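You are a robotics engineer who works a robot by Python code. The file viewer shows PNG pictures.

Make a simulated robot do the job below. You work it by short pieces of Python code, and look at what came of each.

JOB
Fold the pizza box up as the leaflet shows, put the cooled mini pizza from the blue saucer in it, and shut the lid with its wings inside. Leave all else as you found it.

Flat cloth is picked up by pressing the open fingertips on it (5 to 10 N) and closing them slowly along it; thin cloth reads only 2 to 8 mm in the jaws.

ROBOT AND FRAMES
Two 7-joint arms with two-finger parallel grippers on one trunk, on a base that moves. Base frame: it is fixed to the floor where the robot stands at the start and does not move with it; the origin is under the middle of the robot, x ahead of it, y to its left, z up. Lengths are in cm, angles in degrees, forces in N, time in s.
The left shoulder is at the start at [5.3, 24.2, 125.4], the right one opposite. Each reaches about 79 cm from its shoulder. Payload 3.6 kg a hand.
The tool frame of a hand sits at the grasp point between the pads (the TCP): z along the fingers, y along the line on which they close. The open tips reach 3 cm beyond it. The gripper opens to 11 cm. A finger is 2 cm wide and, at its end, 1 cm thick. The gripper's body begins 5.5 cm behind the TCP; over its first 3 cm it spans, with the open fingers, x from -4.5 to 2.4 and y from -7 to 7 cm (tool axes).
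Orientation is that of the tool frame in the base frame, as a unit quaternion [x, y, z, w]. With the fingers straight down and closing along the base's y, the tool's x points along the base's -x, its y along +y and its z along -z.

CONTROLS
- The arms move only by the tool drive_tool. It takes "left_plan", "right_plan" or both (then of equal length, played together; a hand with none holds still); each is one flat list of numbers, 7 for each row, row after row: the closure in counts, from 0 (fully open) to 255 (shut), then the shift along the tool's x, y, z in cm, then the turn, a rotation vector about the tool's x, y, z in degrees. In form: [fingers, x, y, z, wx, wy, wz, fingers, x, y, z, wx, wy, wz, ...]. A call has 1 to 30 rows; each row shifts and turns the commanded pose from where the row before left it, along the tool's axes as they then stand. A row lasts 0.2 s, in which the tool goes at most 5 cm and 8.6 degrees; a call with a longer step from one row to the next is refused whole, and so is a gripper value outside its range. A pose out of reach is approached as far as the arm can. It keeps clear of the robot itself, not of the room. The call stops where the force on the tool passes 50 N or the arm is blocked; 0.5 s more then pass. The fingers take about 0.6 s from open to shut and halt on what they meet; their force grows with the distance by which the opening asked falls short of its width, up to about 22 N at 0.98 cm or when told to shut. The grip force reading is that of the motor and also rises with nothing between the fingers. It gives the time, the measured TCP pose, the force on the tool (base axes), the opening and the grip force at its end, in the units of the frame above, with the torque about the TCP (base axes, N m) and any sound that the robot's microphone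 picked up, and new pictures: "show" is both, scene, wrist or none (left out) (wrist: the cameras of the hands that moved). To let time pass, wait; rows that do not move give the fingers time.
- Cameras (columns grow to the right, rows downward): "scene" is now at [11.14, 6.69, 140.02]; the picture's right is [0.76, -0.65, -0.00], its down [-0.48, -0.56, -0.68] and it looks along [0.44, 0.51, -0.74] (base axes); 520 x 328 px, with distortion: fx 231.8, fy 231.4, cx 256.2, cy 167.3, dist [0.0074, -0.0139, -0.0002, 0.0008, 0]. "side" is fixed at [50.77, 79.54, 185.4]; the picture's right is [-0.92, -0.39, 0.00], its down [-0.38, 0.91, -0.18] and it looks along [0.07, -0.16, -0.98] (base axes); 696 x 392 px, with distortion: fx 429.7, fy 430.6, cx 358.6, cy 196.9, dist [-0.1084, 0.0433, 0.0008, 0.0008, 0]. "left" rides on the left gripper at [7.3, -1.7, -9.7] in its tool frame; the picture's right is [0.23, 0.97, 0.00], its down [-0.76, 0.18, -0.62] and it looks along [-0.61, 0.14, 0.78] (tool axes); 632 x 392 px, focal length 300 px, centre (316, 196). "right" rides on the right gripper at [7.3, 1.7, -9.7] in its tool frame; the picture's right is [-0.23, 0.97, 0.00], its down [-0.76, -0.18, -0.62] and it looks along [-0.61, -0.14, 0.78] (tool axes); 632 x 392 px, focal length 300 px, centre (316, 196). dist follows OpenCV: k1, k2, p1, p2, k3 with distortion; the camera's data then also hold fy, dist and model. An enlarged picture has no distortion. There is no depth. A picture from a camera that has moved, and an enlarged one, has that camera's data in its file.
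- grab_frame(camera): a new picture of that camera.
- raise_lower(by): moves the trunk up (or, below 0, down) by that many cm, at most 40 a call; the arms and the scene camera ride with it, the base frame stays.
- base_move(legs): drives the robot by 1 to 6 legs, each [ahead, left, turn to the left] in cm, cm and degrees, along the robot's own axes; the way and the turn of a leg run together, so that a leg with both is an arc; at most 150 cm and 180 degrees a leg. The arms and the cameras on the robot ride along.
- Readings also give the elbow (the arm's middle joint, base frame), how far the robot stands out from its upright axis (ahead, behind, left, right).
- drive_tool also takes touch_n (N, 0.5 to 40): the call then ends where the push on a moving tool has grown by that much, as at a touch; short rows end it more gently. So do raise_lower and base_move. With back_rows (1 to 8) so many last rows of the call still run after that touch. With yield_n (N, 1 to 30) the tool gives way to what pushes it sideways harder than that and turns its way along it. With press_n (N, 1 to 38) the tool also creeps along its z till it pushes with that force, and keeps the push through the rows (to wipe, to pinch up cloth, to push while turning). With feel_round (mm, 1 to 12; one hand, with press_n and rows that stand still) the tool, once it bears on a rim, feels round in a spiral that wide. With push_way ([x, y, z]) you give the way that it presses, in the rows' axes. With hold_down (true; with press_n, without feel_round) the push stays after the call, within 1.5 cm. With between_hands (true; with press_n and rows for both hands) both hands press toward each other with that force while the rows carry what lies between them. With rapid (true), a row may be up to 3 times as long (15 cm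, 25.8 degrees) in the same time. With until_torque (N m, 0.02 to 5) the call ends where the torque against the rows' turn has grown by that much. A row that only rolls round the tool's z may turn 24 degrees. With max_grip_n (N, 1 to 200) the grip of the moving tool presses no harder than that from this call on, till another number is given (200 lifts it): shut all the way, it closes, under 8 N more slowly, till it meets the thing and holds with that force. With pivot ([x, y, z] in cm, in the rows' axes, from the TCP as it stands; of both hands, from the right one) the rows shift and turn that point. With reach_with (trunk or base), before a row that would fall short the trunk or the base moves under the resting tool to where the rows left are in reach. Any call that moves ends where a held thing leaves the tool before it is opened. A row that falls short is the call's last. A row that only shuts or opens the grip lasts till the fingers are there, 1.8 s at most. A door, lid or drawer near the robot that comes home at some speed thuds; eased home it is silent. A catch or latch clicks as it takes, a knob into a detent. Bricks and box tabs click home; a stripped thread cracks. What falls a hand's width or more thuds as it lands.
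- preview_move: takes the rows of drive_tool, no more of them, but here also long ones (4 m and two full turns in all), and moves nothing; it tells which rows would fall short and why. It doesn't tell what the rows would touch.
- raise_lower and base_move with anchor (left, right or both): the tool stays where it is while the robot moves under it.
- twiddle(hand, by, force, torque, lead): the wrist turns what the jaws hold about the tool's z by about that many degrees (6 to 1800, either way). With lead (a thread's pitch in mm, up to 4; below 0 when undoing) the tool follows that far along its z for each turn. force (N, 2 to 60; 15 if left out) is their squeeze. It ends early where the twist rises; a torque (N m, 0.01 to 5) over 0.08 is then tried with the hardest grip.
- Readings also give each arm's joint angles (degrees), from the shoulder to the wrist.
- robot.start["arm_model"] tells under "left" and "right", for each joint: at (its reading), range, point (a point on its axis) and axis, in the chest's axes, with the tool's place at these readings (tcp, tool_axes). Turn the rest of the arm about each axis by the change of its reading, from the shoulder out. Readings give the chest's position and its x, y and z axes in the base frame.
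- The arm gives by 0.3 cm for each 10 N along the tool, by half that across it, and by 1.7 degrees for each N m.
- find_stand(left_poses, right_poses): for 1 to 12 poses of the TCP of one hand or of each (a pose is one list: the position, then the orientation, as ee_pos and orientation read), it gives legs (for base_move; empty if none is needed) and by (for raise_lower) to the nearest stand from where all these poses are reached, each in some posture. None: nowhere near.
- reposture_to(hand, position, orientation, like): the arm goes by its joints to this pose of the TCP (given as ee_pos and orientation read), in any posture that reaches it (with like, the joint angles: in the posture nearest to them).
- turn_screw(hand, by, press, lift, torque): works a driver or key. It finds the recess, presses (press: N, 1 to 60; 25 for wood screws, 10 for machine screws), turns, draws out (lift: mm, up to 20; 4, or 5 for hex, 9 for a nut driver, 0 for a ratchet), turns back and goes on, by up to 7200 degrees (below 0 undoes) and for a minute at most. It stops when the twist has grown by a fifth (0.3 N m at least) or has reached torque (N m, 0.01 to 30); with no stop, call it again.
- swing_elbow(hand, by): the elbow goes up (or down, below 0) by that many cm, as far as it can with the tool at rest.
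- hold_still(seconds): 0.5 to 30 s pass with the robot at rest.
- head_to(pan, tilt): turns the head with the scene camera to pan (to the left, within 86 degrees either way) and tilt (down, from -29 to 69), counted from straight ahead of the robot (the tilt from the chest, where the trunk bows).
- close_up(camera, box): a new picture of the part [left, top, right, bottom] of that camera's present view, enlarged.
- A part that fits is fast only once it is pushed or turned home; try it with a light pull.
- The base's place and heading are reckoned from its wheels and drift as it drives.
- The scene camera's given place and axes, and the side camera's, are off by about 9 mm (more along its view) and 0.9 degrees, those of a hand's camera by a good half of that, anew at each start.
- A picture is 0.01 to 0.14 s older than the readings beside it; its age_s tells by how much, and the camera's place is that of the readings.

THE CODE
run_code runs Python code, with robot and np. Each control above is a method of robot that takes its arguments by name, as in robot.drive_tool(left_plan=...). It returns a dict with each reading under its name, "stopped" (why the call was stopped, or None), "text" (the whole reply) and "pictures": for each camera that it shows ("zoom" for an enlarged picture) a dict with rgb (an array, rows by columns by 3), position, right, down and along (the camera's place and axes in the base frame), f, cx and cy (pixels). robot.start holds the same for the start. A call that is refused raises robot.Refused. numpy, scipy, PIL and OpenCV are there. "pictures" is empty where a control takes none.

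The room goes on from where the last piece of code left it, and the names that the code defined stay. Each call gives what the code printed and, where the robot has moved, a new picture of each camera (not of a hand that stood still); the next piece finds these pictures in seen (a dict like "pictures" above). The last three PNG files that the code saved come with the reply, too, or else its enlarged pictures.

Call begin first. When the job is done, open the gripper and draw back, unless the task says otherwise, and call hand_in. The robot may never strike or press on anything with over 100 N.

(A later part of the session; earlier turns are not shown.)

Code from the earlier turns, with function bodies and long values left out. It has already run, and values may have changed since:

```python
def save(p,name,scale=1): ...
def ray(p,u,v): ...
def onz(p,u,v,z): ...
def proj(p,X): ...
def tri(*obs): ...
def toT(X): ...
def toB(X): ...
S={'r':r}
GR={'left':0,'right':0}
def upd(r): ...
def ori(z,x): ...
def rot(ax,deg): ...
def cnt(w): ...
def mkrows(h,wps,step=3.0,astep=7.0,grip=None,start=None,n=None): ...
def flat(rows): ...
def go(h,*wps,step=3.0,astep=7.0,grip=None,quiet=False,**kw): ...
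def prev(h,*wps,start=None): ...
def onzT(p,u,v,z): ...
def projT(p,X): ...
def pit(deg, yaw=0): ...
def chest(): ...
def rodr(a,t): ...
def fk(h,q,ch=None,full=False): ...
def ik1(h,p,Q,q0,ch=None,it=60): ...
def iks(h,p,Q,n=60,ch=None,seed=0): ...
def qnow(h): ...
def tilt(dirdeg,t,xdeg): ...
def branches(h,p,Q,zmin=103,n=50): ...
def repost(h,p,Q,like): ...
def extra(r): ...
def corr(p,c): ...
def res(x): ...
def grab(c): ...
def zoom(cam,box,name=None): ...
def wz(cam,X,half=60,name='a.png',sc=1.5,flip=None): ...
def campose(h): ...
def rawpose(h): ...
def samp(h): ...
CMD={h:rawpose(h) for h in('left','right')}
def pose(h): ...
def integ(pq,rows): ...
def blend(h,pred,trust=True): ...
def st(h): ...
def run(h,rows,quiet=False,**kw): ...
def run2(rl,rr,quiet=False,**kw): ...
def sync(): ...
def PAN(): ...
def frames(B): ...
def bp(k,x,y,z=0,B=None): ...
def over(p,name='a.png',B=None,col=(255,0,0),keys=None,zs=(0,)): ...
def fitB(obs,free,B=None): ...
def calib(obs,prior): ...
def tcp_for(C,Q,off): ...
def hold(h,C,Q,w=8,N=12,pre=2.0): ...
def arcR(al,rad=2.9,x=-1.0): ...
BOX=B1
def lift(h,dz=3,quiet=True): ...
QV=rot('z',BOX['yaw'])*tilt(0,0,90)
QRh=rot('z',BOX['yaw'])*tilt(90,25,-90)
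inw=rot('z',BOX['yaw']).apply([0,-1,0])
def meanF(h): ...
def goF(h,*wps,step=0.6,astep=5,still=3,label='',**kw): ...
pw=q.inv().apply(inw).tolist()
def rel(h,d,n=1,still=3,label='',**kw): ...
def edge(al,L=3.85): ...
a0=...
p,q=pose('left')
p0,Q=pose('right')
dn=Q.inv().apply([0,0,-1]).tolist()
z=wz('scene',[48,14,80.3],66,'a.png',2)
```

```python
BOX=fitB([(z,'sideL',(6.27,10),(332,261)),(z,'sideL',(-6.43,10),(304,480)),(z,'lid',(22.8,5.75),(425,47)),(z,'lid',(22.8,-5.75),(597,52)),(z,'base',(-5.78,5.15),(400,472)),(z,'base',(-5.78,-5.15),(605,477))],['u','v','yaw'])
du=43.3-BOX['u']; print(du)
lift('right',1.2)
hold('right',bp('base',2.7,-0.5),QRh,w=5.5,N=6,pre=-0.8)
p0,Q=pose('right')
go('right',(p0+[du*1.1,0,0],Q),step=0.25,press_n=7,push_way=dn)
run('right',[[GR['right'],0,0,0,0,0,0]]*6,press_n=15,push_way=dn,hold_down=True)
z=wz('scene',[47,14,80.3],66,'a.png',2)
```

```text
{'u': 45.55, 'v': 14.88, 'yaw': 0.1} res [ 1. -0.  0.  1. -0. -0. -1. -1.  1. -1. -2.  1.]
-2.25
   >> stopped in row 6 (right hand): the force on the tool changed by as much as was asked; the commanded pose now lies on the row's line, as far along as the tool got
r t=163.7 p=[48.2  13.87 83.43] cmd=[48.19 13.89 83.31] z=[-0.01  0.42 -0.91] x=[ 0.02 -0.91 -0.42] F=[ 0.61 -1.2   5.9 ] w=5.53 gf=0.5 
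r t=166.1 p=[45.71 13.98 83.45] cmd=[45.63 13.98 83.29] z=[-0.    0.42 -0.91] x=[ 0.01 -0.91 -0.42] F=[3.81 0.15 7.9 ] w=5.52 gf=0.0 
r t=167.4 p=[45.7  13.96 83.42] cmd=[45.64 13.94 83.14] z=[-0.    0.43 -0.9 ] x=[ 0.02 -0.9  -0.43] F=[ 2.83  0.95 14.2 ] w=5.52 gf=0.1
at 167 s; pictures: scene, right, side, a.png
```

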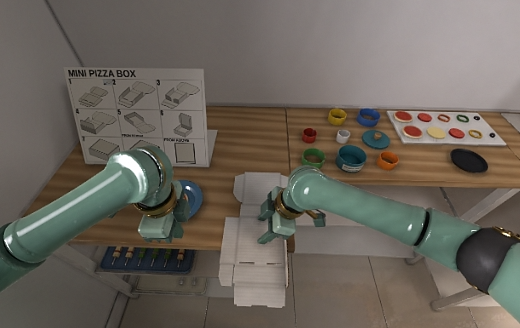

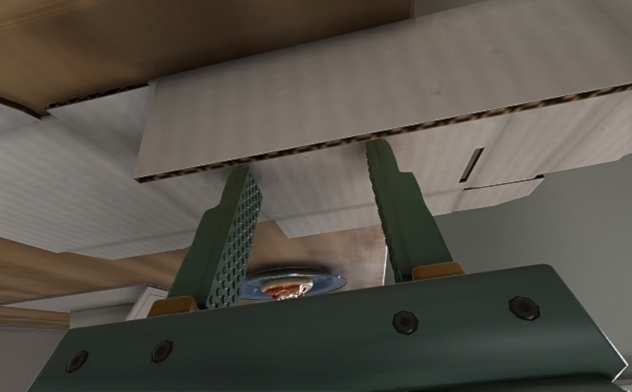

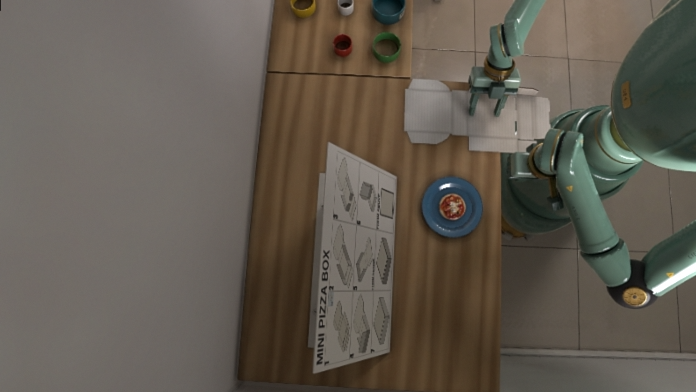

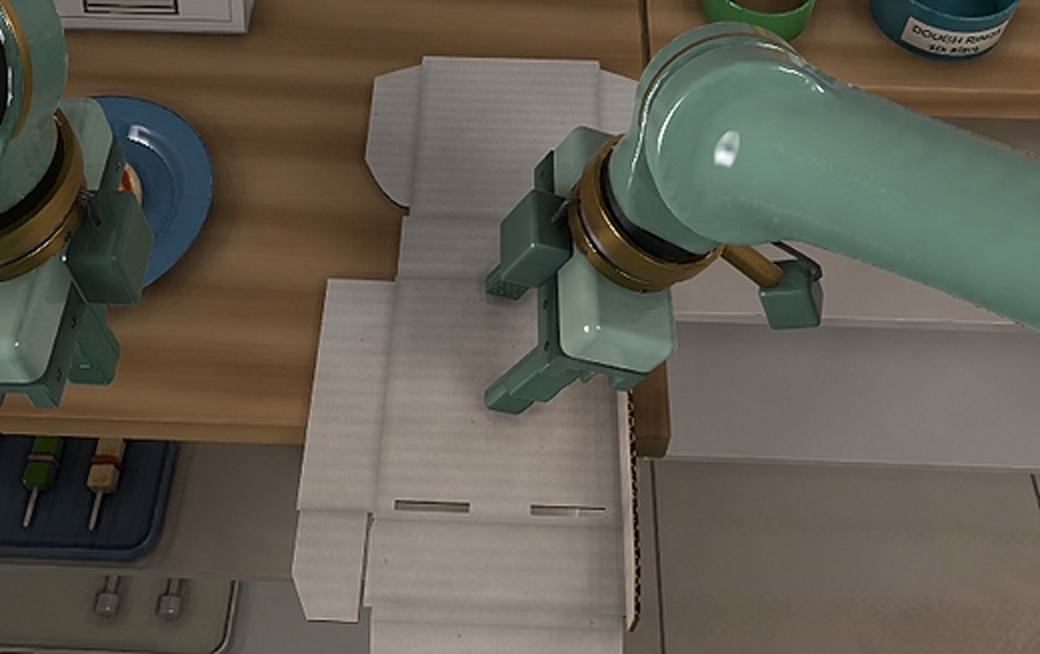

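```python
BOX=fitB([(z,'sideL',(6.27,10),(327,279)),(z,'sideL',(-6.43,10),(297,510)),(z,'lid',(22.8,5.75),(422,57)),(z,'lid',(22.8,-5.75),(598,61)),(z,'base',(-5.78,5.15),(395,500)),(z,'base',(-5.78,-5.15),(605,507))],['u','v','yaw'])
QL=rot('z',BOX['yaw'])*tilt(-90,32,90)
def arcL(al,rad=2.9,x=-5.1):
    a=np.radians(al); return tcp_for(bp('base',x,6.15+rad*np.cos(a),-0.15+rad*np.sin(a)),QL,[-1,0,3])
s0=tcp_for(bp('base',-5.3,9.1,-2.3),QL,[-1,0,3]); print(s0)
prev('left',(s0+[-1.5,3,8],QL),(s0+[-1.5,3,0],QL),(s0,QL),(arcL(135),QL))
go('left',(s0+[-1.5,3,8],QL),(s0+[-1.5,3,0],QL),(s0+[-0.3,2,0],QL))
z=wz('left',bp('base',-4,9),110,None); over(z,'a.png')
```

```text
{'u': 43.28, 'v': 14.96, 'yaw': 0.04} res [ 1.  0.  0. -0.  0. -1. -1.  0.  1. -0. -1.  0.]
[37.97 26.49 80.04]
every row is in reach
l t=169.7 p=[37.8  28.38 80.16] cmd=[37.7  28.47 80.07] z=[-0.   -0.54 -0.84] x=[-0.    0.84 -0.54] F=[-0.32  0.55  0.  ] w=0.0 gf=16.7
at 170 s; pictures: scene, left, side, a.png
```

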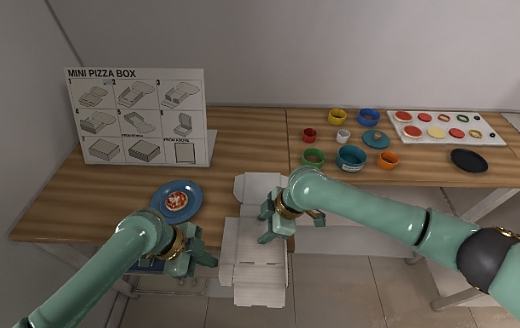

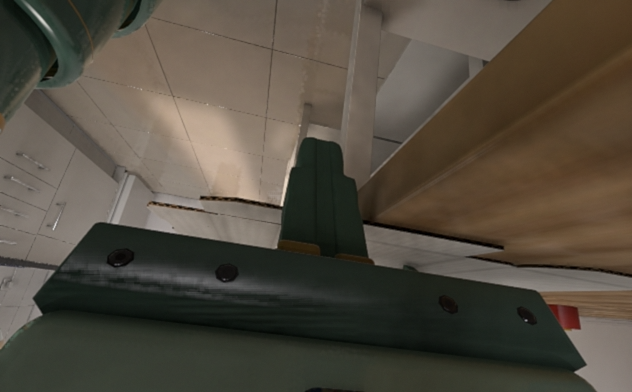

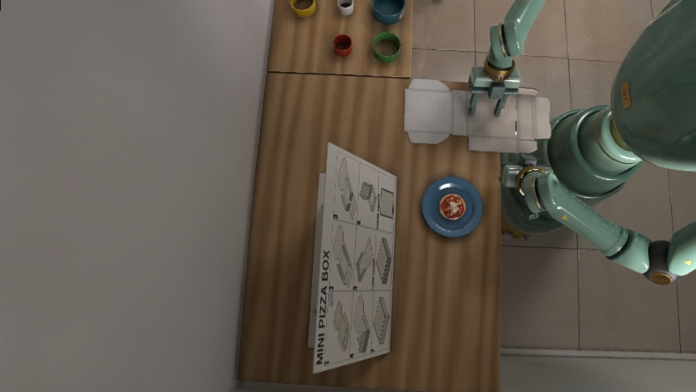

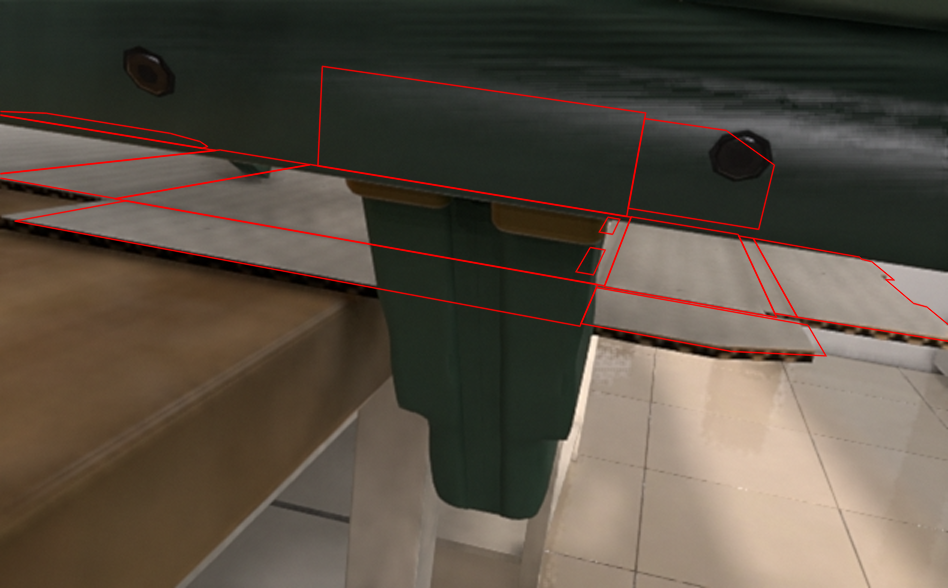

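```python
goF('left',(s0+[0.2,0,0],QL),label='under')
goF('left',(arcL(-15,3.0),QL),label=-15)
for al in (10,35,60,85):
    goF('left',(arcL(al),QL),label=al)
goF('left',(arcL(60),QL),(arcL(50,3.2)+[0,2,0],QL),(arcL(50,3.2,-1)+[0,2,0],QL),label='back')
z=wz('scene',bp('base',-1,3),45,None,2); over(z,'a.png',dict(BOX,sideL=52))
```

```text
under l [38.34 26.46 80.01] cmd [38.21 26.49 80.04] F [ 0.06  0.16 -0.05] other [ 2.27  0.64 14.31] 
-15 l [38.36 26.41 81.23] cmd [38.22 26.43 81.37] F [-1.56  1.37 -3.03] other [ 1.81 -0.09 14.09] 
10 l [38.41 26.36 82.72] cmd [38.17 26.4  82.7 ] F [-0.3   1.12 -3.69] other [ 1.36 -0.3  14.4 ] 
35 l [38.32 25.83 83.84] cmd [38.17 25.92 83.86] F [ 0.26  1.56 -4.04] other [ 0.59 -1.47 15.08] 
60 l [38.32 24.83 84.82] cmd [38.17 24.99 84.71] F [-0.19  4.22 -1.94] other [ 0.11 -2.74 15.34] 
85 l [38.32 23.83 85.34] cmd [38.21 23.81 85.15] F [0.15 4.07 0.23] other [ 0.26 -2.39 14.89] 
back l [42.32 27.38 84.84] cmd [42.29 27.55 84.69] F [ 0.38 -0.06  0.14] other [ 0.11 -1.33 14.55]
at 181 s; pictures: scene, left, side, a.png
```

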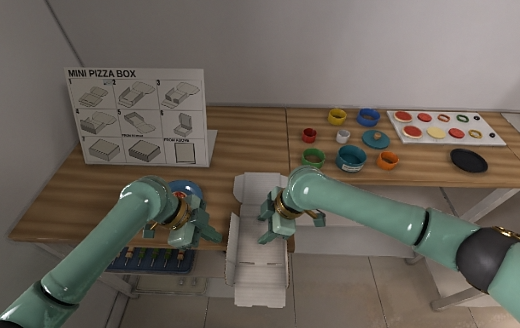

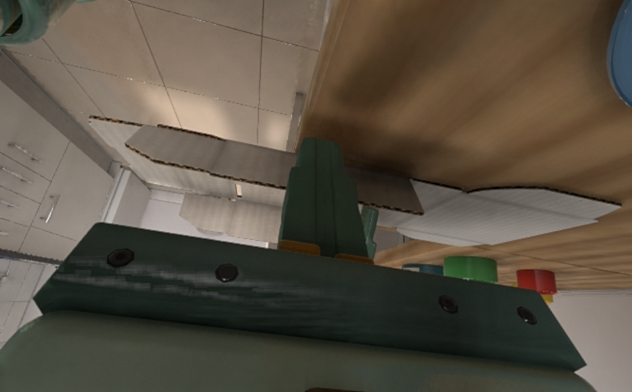

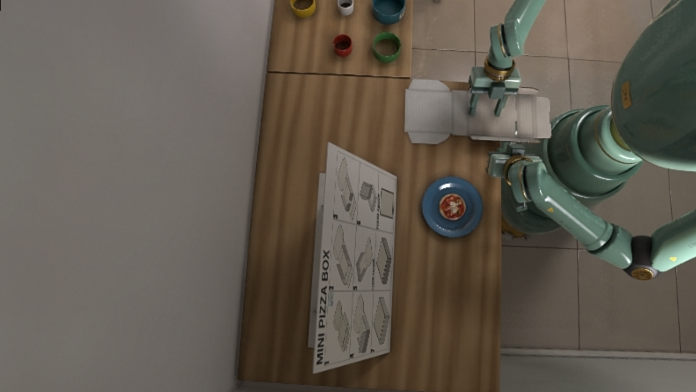

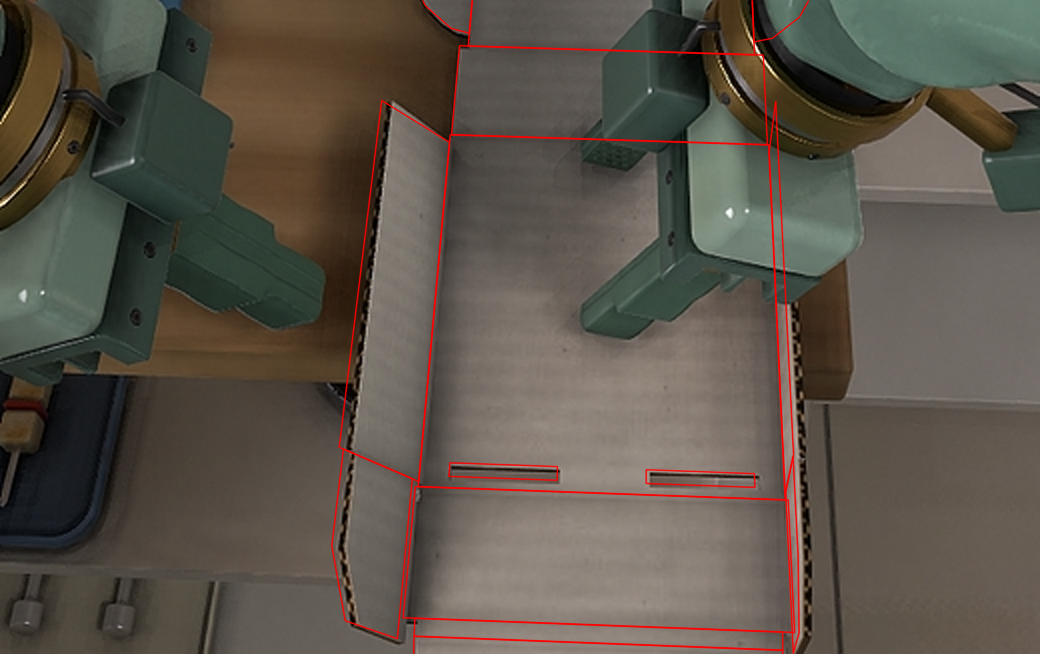

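```python
BOX['v']=14.9
goF('left',(arcL(55,2.9,-1),QL),(arcL(80,2.9,-1),QL),(arcL(100,2.9,-1),QL),(arcL(118,2.9,-1),QL),label=118)
goF('left',(arcL(131,2.9,-1),QL),label=131)
z1_=wz('scene',bp('base',-1,3),45,None,2); over(z1_,'b.png',dict(BOX,sideL=130))
goF('left',(arcL(110,2.9,-1),QL),(arcL(88,2.9,-1),QL),(arcL(85,2.9,-1)+[0,2.5,0],QL),label='back')
z=wz('scene',bp('base',-1,3),45,None,2); over(z,'a.png',dict(BOX,sideL=90))
```

```text
118 l [42.3  22.22 84.72] cmd [42.27 22.13 84.75] F [0.13 4.87 0.65] other [ 0.06 -2.12 14.79] 
131 l [42.29 21.66 84.42] cmd [42.28 21.58 84.38] F [-1.    6.3   0.53] other [ 0.31 -2.6  14.45] 
back l [42.4  25.97 85.05] cmd [42.31 26.17 85.07] F [-0.14  0.31 -0.07] other [ 0.11 -1.68 14.4 ]
at 188 s; pictures: scene, left, side, b.png, a.png
```

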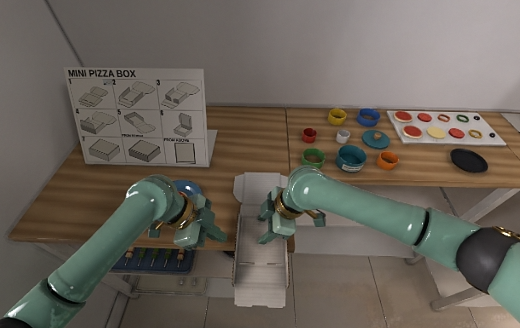

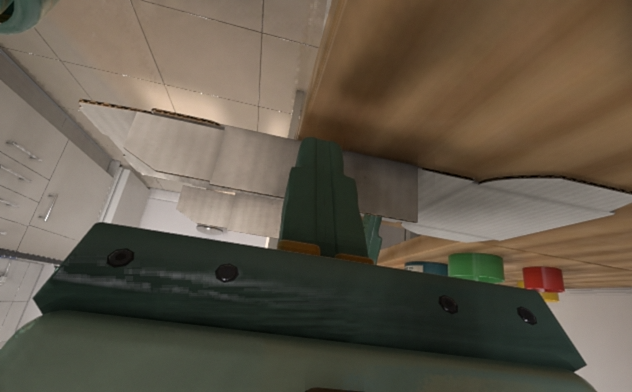

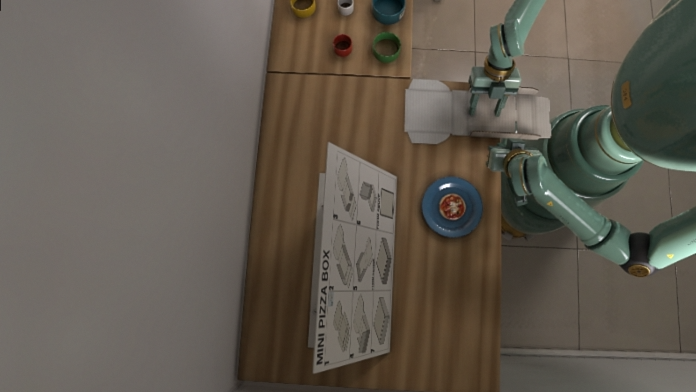

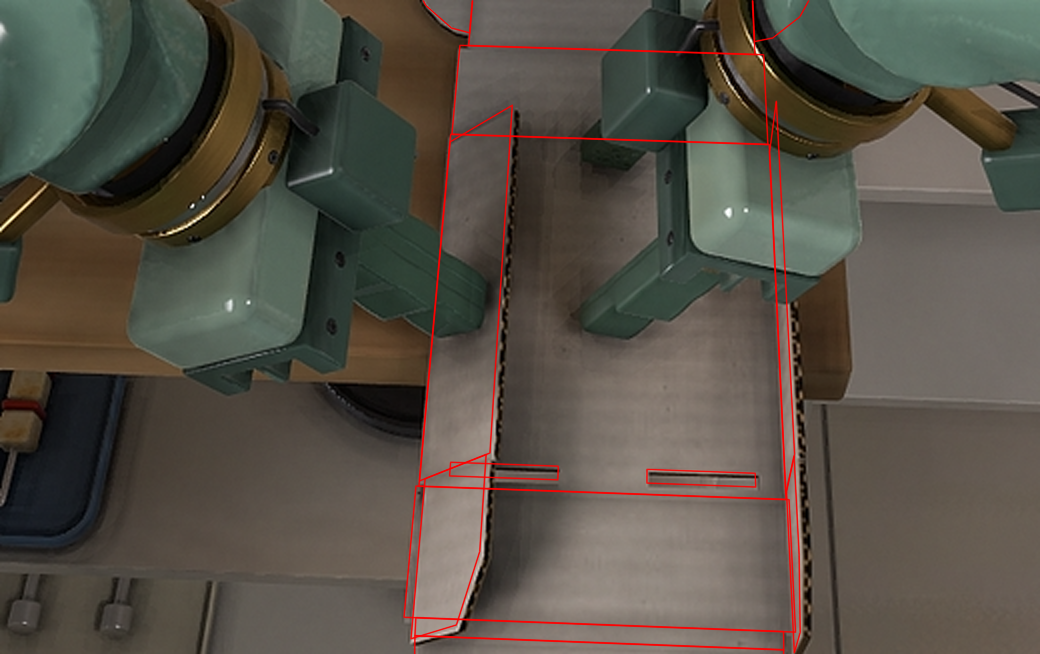

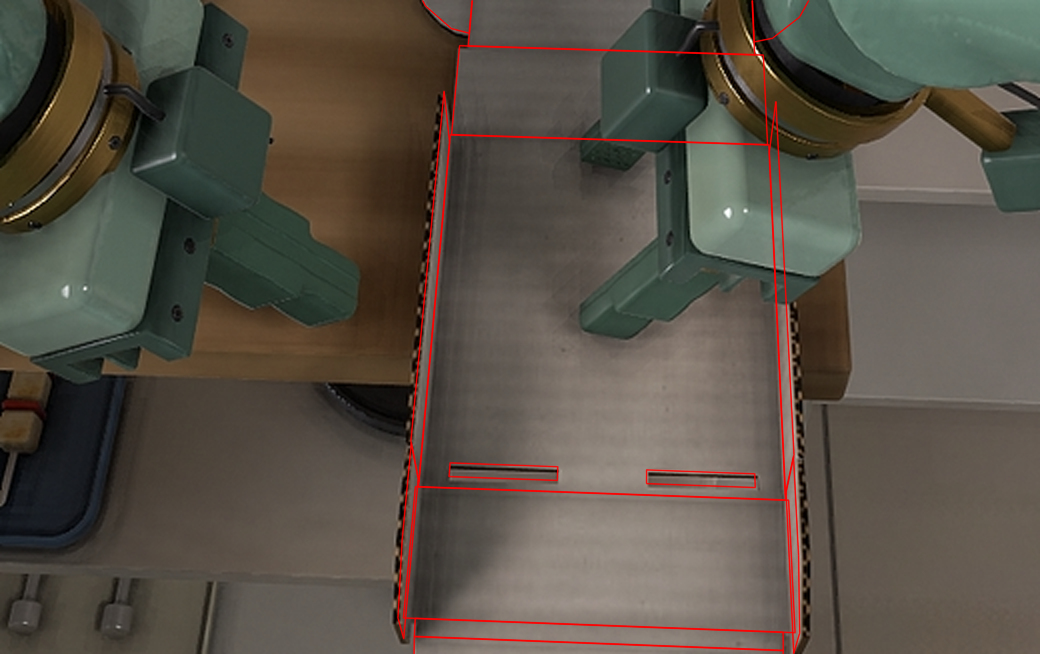

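```python
p,q=pose('left'); go('left',(p+[0,3,7],q),([42,36,96],pit(70)),quiet=True)
p0,Q=pose('right'); dn=Q.inv().apply([0,0,-1]).tolist()
run('right',[[GR['right'],0,0,0,0,0,0]]*4,press_n=7,push_way=dn,quiet=True)
p0,Q=pose('right')
go('right',(p0+[8.3,0,0],Q),step=0.3,press_n=7,push_way=dn)
run('right',[[GR['right'],0,0,0,0,0,0]]*6,press_n=13,push_way=dn,hold_down=True)
z=wz('scene',[50,15,80.3],55,'a.png',2)
```

```text
r t=198.6 p=[53.97 14.01 83.52] cmd=[54.03 14.01 83.37] z=[-0.01  0.42 -0.91] x=[ 0.01 -0.91 -0.42] F=[-3.03  0.2   7.3 ] w=5.49 gf=0.1 
r t=200.0 p=[54.01 14.01 83.5 ] cmd=[54.08 14.03 83.27] z=[-0.01  0.43 -0.9 ] x=[ 0.01 -0.9  -0.43] F=[-3.64 -1.39 11.3 ] w=5.49 gf=0.1
at 200 s; pictures: scene, right, left, side, a.png
```

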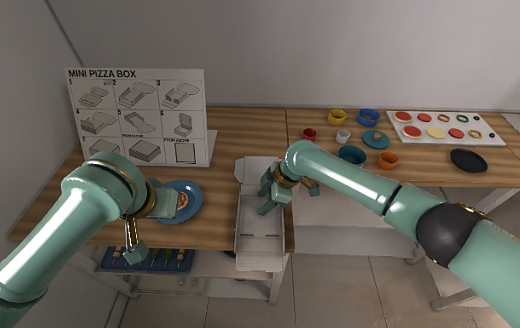

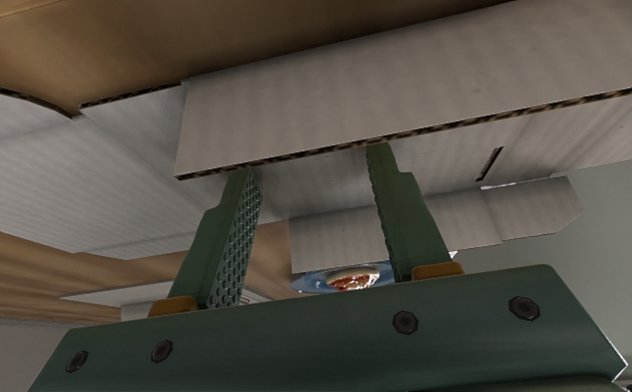

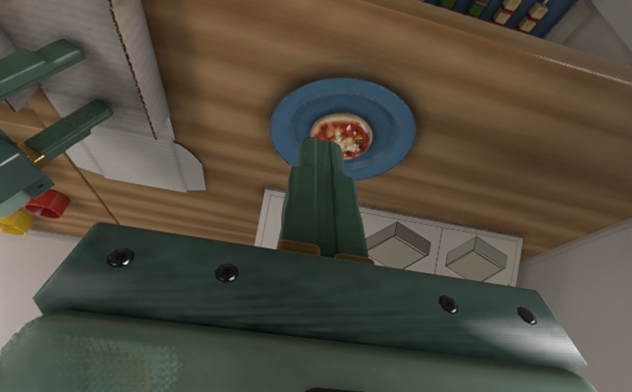

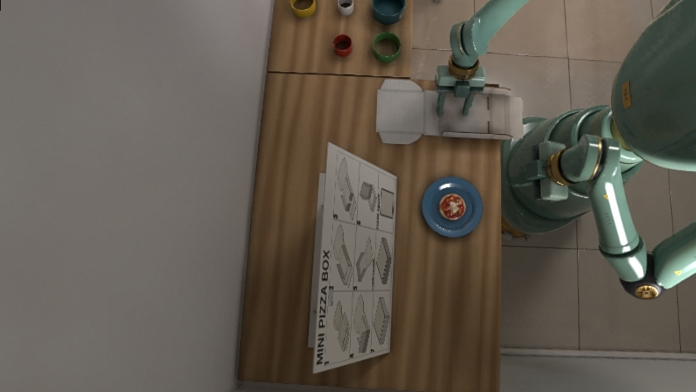

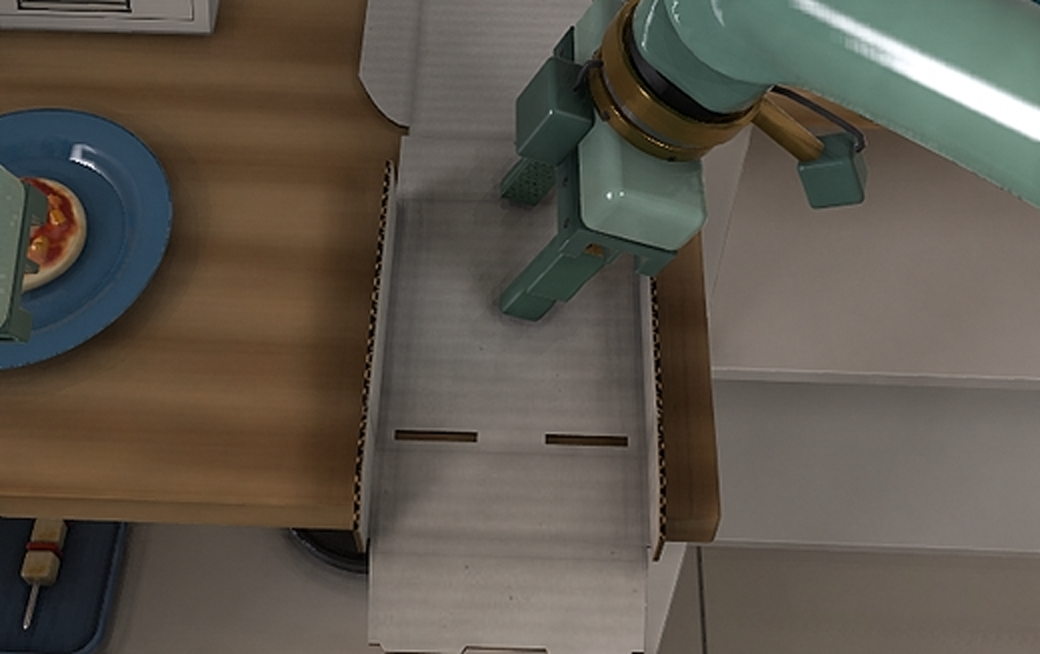

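```python
BOX.update(sideL=90.5,sideR=91.5)
BOX=fitB([(z,'base',(-5.78,5.15),(395,430)),(z,'base',(-5.78,-5.15),(628,437)),(z,'back',(10.6,6.1),(402,137)),(z,'inner',(-14.95,5.55),(369,644)),(z,'base',(-5.78,1.5),(477,432)),(z,'base',(-5.78,-1.5),(546,435))],['u','v','yaw'])
from scipy.spatial import cKDTree
def boxpts(x0,x1,y0,y1,z0,z1,d=0.5):
    g=[np.linspace(a,b,max(2,int(abs(b-a)/d)+1)) for a,b in((x0,x1),(y0,y1),(z0,z1))]
    X=np.stack(np.meshgrid(*g,indexing='ij'),-1); m=np.ones(X.shape[:3],bool); m[1:-1,1:-1,1:-1]=False; return X[m]
def handpts(h,w,fingers=True):
    s=1 if h=='right' else -1; L=[boxpts(-2.4,2.4,-7,7,-11,-5.5),boxpts(-4.5,-2,-2,2,-10,-5.5),boxpts(6,10,1.7*s-1.8,1.7*s+1.8,-13,-9)]
    a=np.linspace(0,2*np.pi,40); L+=[np.stack([4.7*np.cos(a),4.7*np.sin(a),np.full(40,zz)],1) for zz in np.arange(-24,-10.9,0.7)]
    if fingers:
        for t in(1,-1): L+=[boxpts(-1,1,t*w/2,t*(w/2+1),0,3,.33),boxpts(-1.1,1.1,t*w/2,t*(w/2+1.7),-5.5,0)]
    return np.concatenate(L)
def hw(h,p,Q,w=None,fingers=True): return Q.apply(handpts(h,S['r'][h+'_width'] if w is None else w,fingers))+p
def clear(h,p,Q,w=None,other=None):
    o='left' if h=='right' else 'right'; A=hw(h,p,Q,w); Bp=hw(o,*(other or pose(o)))
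    return round(float(cKDTree(Bp).query(A)[0].min()),1), round(float(hw(h,p,Q,w,False)[:,2].min()),1)
QE=pit(60,BOX['yaw'])
def ear(g,s,r=3.0,zt=1.5,off=0):
    g=np.radians(g); d=np.array([-np.cos(g),-s*np.sin(g)]); n=np.array([-np.sin(g),s*np.cos(g)])
    sup=0.7*(abs(n[0])*0.87+abs(n[1]))+0.28
    c=np.array([-6.3,6.15*s])+r*d+(0.3+sup+off)*n
    return tcp_for(bp('base',c[0],c[1],zt),QE,[0,0,3])
for s in(1,-1): print([clear('left',ear(g,s),QE,0) for g in(0,45,90,135)])
prev('left',(ear(0,1,off=1.2)+[0,0,6],QE),(ear(0,1,off=1.2),QE),(ear(135,1),QE),(ear(0,-1,off=1.2)+[0,0,6],QE),(ear(0,-1,off=1.2),QE))
go('left',(ear(0,1,off=1.2)+[0,0,6],QE,255),(ear(0,1,off=1.2),QE))
for g in(20,45,70,90):
    goF('left',(ear(g-12,1),QE),(ear(g,1),QE),label=g)
z=wz('scene',bp('base',-5,1),40,None,2); over(z,'a.png',dict(BOX,earL=90))
```

```text
{'u': 50.43, 'v': 15.33, 'yaw': 0.23} res [ 1.  0. -2.  0.  0. -1.  0. -0.  1.  1. -1. -0.]
[(8.4, 87.2), (8.3, 87.2), (5.6, 87.2), (3.9, 87.2)]
[(6.3, 87.2), (6.5, 87.2), (4.5, 87.2), (2.3, 87.2)]
every row is in reach
l t=201.9 p=[39.68 23.94 84.61] cmd=[39.62 23.92 84.47] z=[ 0.5   0.   -0.87] x=[-0.87 -0.   -0.5 ] F=[1.08 0.87 0.2 ] w=0.0 gf=17.1 
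20 l [39.42 21.78 84.45] cmd [39.32 21.77 84.43] F [0.54 1.05 0.13] other [-2.87 -1.15 13.57] 
45 l [39.35 20.51 84.5 ] cmd [39.42 20.38 84.43] F [0.23 4.65 0.77] other [-1.5  -1.39 13.69] 
70 l [40.13 19.04 84.42] cmd [40.24 19.08 84.43] F [-0.6   0.22  0.3 ] other [-1.14 -1.22 12.9 ] 
90 l [41.42 18.4  84.39] cmd [41.43 18.43 84.42] F [-0.7   0.04  0.01] other [-1.38 -0.87 13.39]
at 208 s; pictures: scene, left, side, a.png
```

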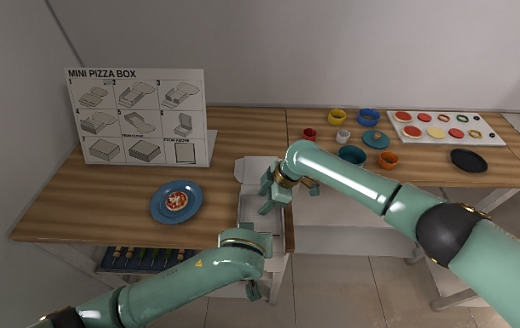

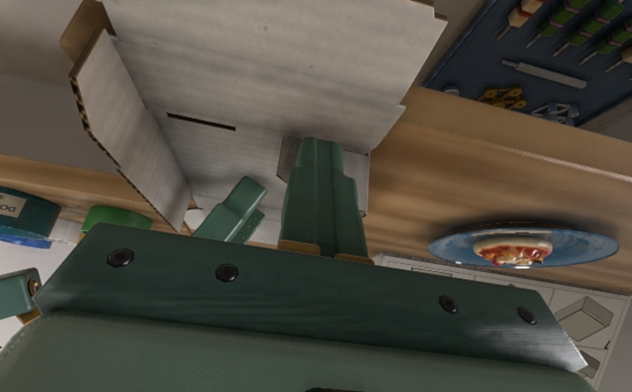

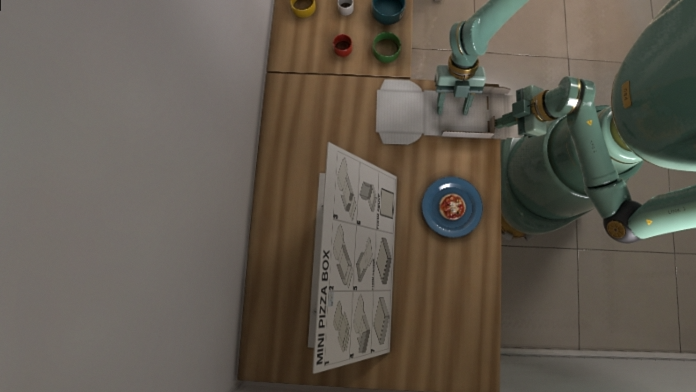

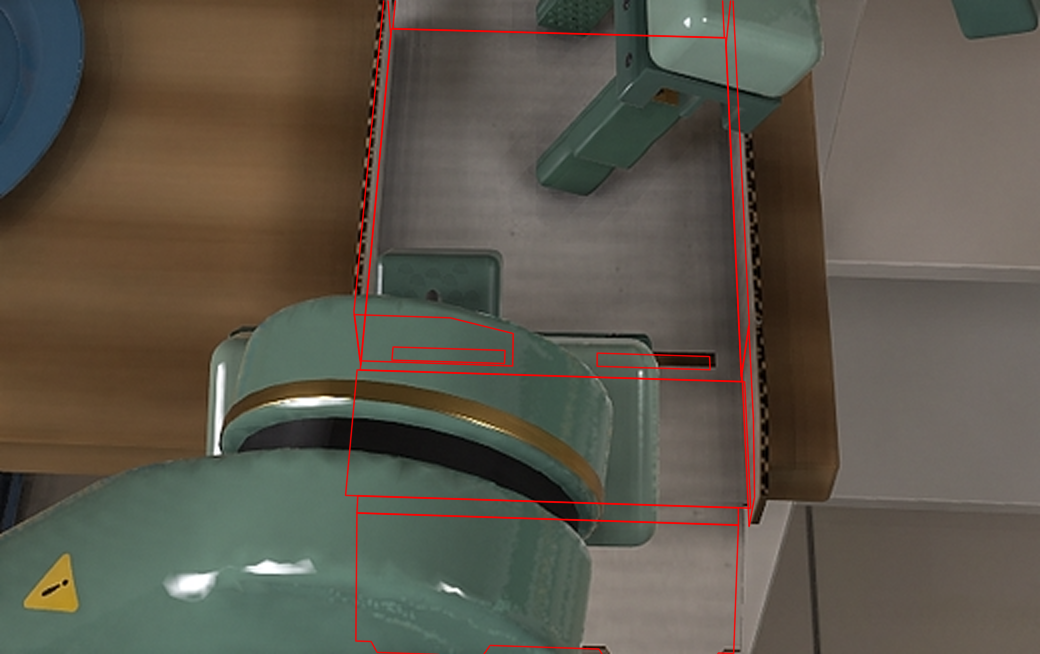

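```python
BOX['v']=15.2
zl=wz('left',bp('base',-6,3,1),90,None); over(zl,'b.png',dict(BOX,earL=90))
for g in(110,125,137):
    goF('left',(ear(g-8,1),QE),(ear(g,1),QE),label=g)
zl=wz('left',bp('base',-6,3,1),110,None); over(zl,'c.png',dict(BOX,earL=135))
goF('left',(ear(115,1),QE),(ear(90,1,off=0.3),QE),(ear(90,1,off=2)+[0,-2,0],QE),(ear(90,1,off=2)+[-1,-2,5],QE))
z=wz('left',bp('base',-6,0,1),110,None); over(z,'a.png',dict(BOX,earL=90))
```

```text
110 l [42.22 18.06 84.37] cmd [42.31 18.03 84.41] F [-0.74  0.34  0.33] other [-1.04 -1.21 13.01] 
125 l [43.16 17.95 84.35] cmd [43.13 18.   84.41] F [-1.09  0.1  -0.35] other [-0.88 -1.52 13.21] 
137 l [43.81 18.13 84.5 ] cmd [43.79 18.16 84.45] F [-1.02  0.14 -0.01] other [-0.79 -1.27 13.12] 
 l [38.46 16.39 89.42] cmd [38.44 16.33 89.43] F [-0.43 -0.01 -0.21] other [-0.85 -1.28 13.44]
at 216 s; pictures: scene, left, side, b.png, c.png, a.png
```

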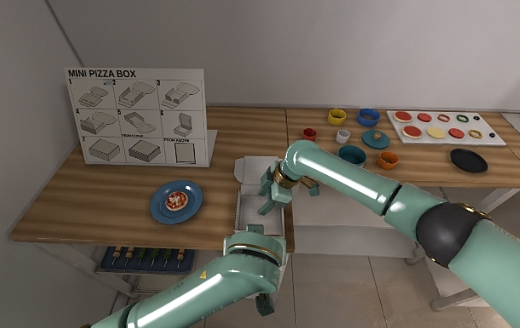

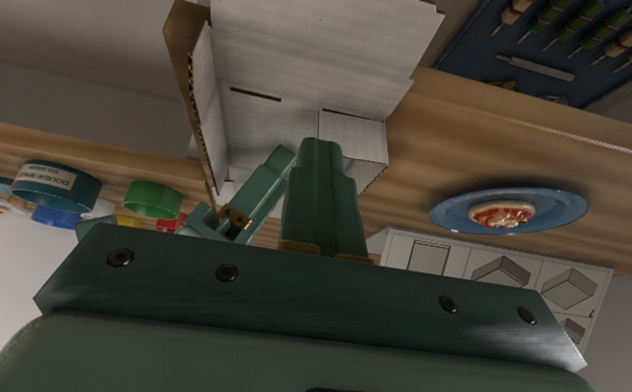

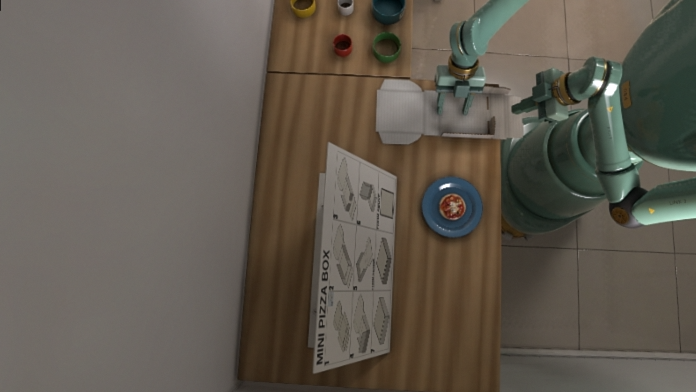

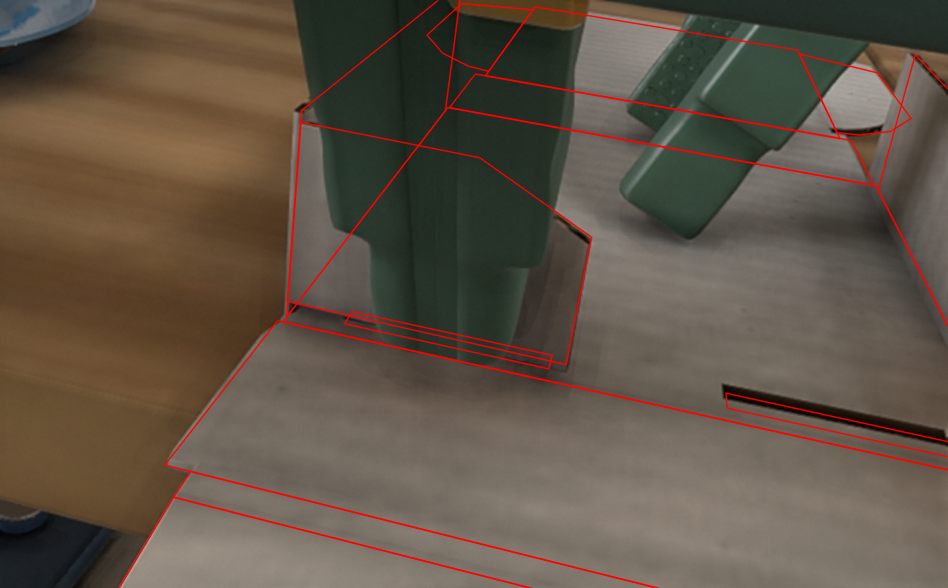

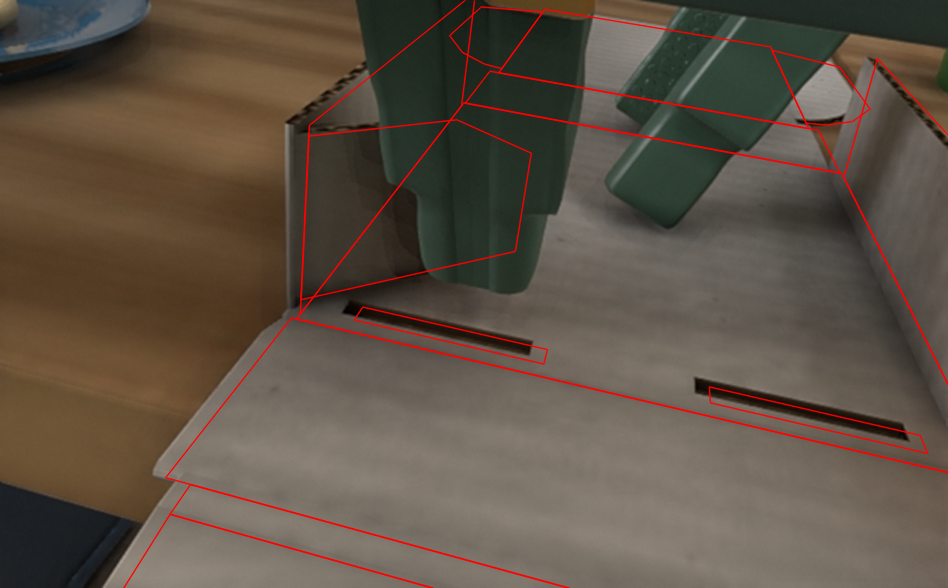

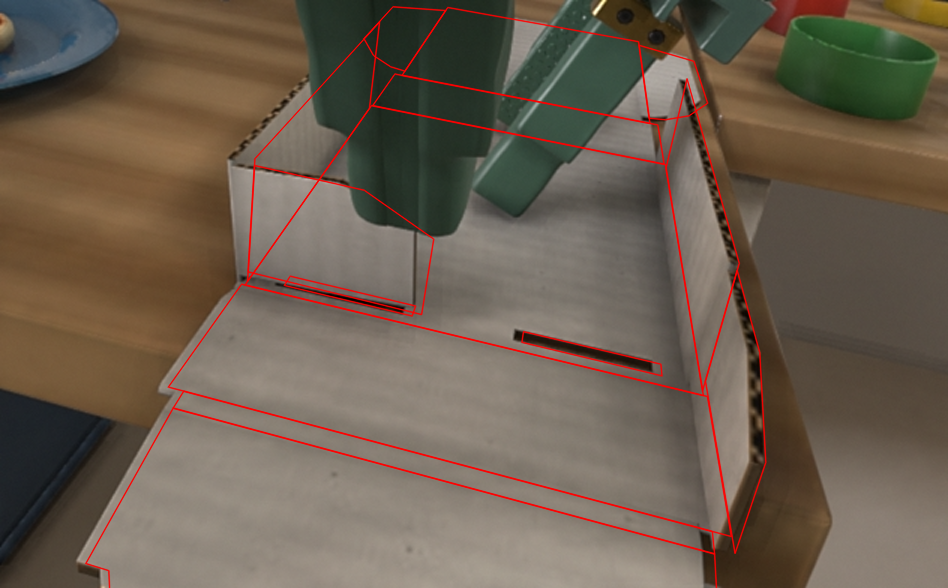

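```python
BOX.update(v=15.35,earL=92)
def e2(g,off=0): return ear(g,-1,zt=1.9,off=off)
go('left',(e2(0,1.3)+[0,0,5],QE),(e2(0,1.3),QE),quiet=True)
for g in(20,45,70,90,110,125,134):
    goF('left',(e2(g-10),QE),(e2(g),QE),label=g)
goF('left',(e2(115),QE),(e2(90,0.3),QE),(e2(90,2)+[0,2,0],QE),(e2(90,2)+[-1,3,6],QE))
z=wz('left',bp('base',-6,0,1),110,None); over(z,'a.png',dict(BOX,earR=90))
zq=wz('side',bp('base',-4,0,2),34,None,2); save(zq,'b.png')
```

```text
20 l [39.17  8.69 84.96] cmd [39.3   8.79 84.86] F [ 0.15 -0.72  0.32] other [-0.64 -1.28 13.32] 
45 l [39.47 10.26 84.93] cmd [39.46 10.21 84.83] F [-1.65 -4.21  0.86] other [ 0.59  0.91 12.82] 
70 l [39.97 11.29 84.94] cmd [40.31 11.5  84.83] F [-10.27  -6.43   5.23] other [ 5.6   4.54 12.01] 
90 l [41.44 12.28 84.9 ] cmd [41.45 12.19 84.85] F [-0.87 -0.29 -0.18] other [ 2.06  3.28 12.83] 
110 l [42.26 12.49 84.84] cmd [42.34 12.47 84.83] F [-1.43 -0.85 -0.34] other [ 2.51  3.19 13.13] 
125 l [43.31 12.47 84.76] cmd [43.19 12.47 84.81] F [-1.98  0.02  0.06] other [ 2.41  3.01 12.78] 
134 l [43.56 12.44 84.73] cmd [43.62 12.39 84.8 ] F [-1.54  0.31  0.13] other [ 2.33  2.66 13.31] 
 l [38.36 15.26 90.8 ] cmd [38.43 15.18 90.82] F [ 0.21  0.47 -0.12] other [ 2.19  2.04 13.34]
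at 232 s; pictures: scene, left, side, a.png, b.png
```

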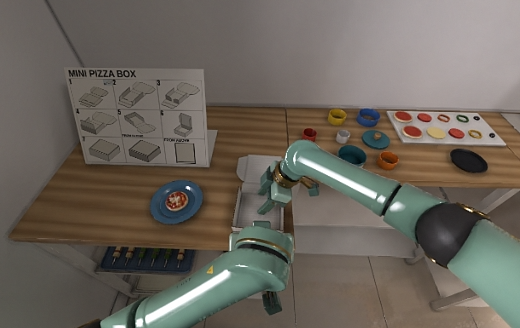

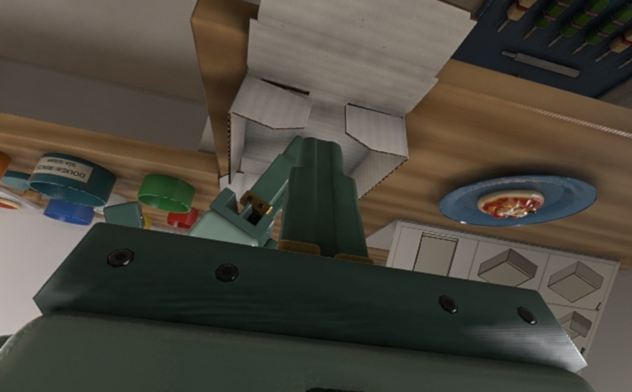

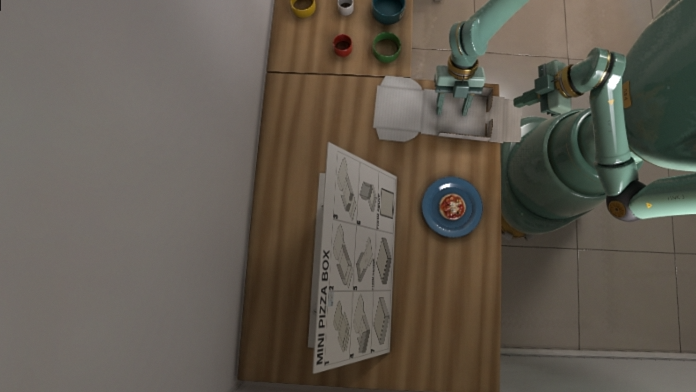

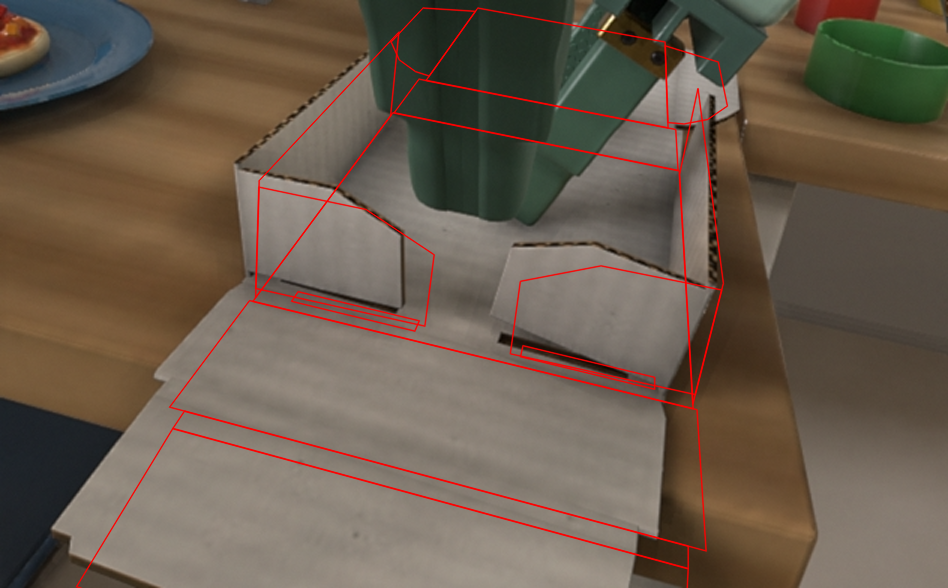

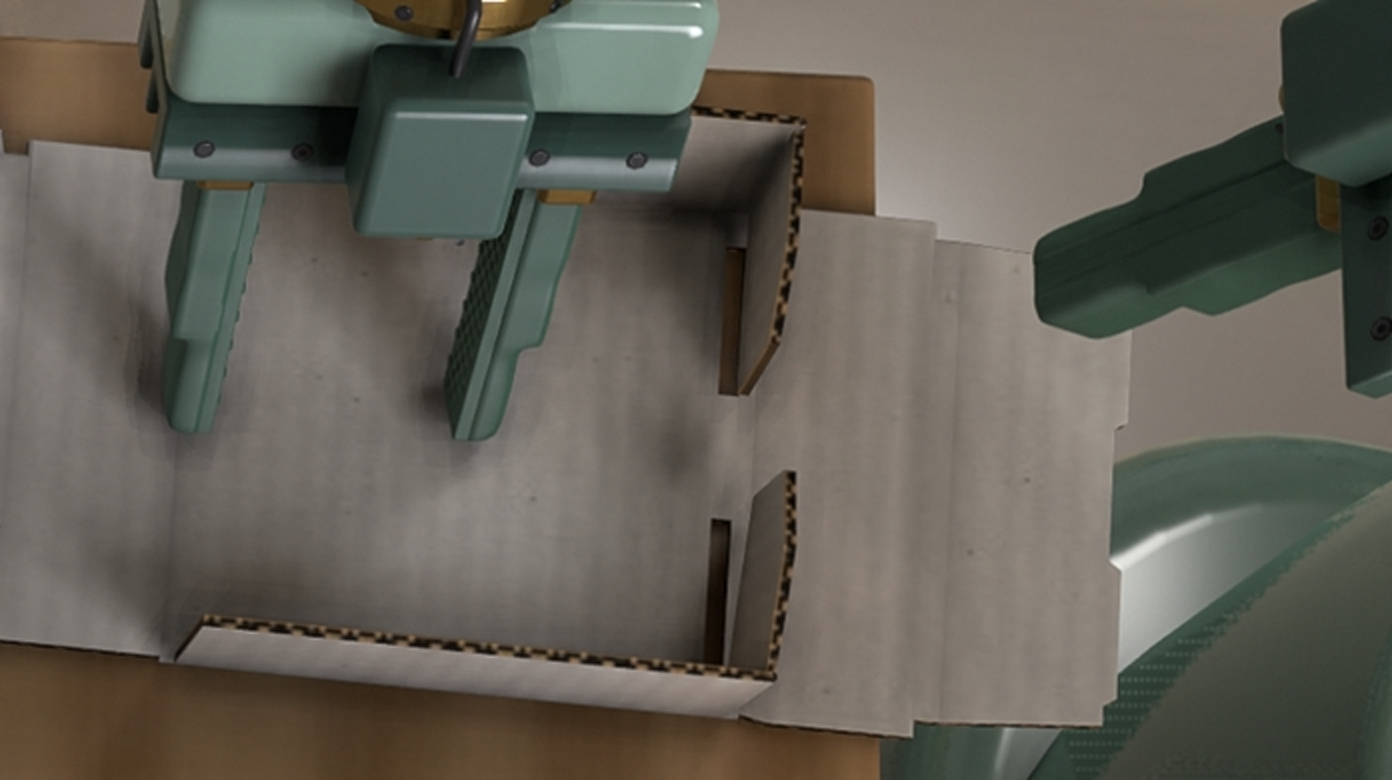

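```python
BOX['earR']=90
BOX=fitB([(zq,'base',(-5.78,-5.15),(727,247)),(zq,'base',(-5.78,-1.5),(719,394)),(zq,'base',(-5.78,1.5),(711,519)),(zq,'front',(-10.67,-6.25),(936,222)),(zq,'front',(-10.67,6.25),(912,736)),(zq,'back',(10.6,-6.1),(30,141))],['u','v','yaw'])
B1=fitB([(zq,'sideL',(6.27,10,-0.3),(203,625)),(zq,'sideL',(-6.43,10,-0.3),(776,683)),(zq,'sideR',(-6.43,-10,-0.3),(805,117)),(zq,'earL',(-11.35,8.85,-0.15),(790,471)),(zq,'earR',(-11.35,-8.85,-0.15),(778,341)),(zq,'earR',(-11.35,-6.47,-0.15),(745,393)),
 (z,'earR',(-11.35,-8.85,-0.3),(511,246)),(z,'earR',(-11.35,-6.47,-0.3),(490,314)),(z,'earR',(-9.4,-9.8,-0.3),(595,246)),(z,'earL',(-11.35,8.85,-0.3),(401,235)),(z,'earL',(-11.35,6.47,-0.3),(401,307))],['sideL','sideR','earL','earR'])
over(zq,'a.png',B1,zs=(0,-0.3)); over(z,'b.png',B1,zs=(-0.3,),keys=['earL','earR','sideL','sideR']);
zh=wz('scene',bp('base',0,0),40,None,2); over(zh,'c.png',B1)
```

```text
{'u': 50.96, 'v': 15.64, 'yaw': -3.21} res [-1.  0. -1.  1. -0. -1.  2.  1.  1. -1.  0.  0.]
{'sideL': 86.66, 'sideR': 84.32, 'earL': 88.87, 'earR': 94.51} res [ 3.  3.  2.  1.  3. -4. -1.  1. -1.  3.  0. -1.  3.  1.  4.  3. -0. -0.
  2.  0. -0.  2.]
at 232 s; pictures: a.png, b.png, c.png
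```

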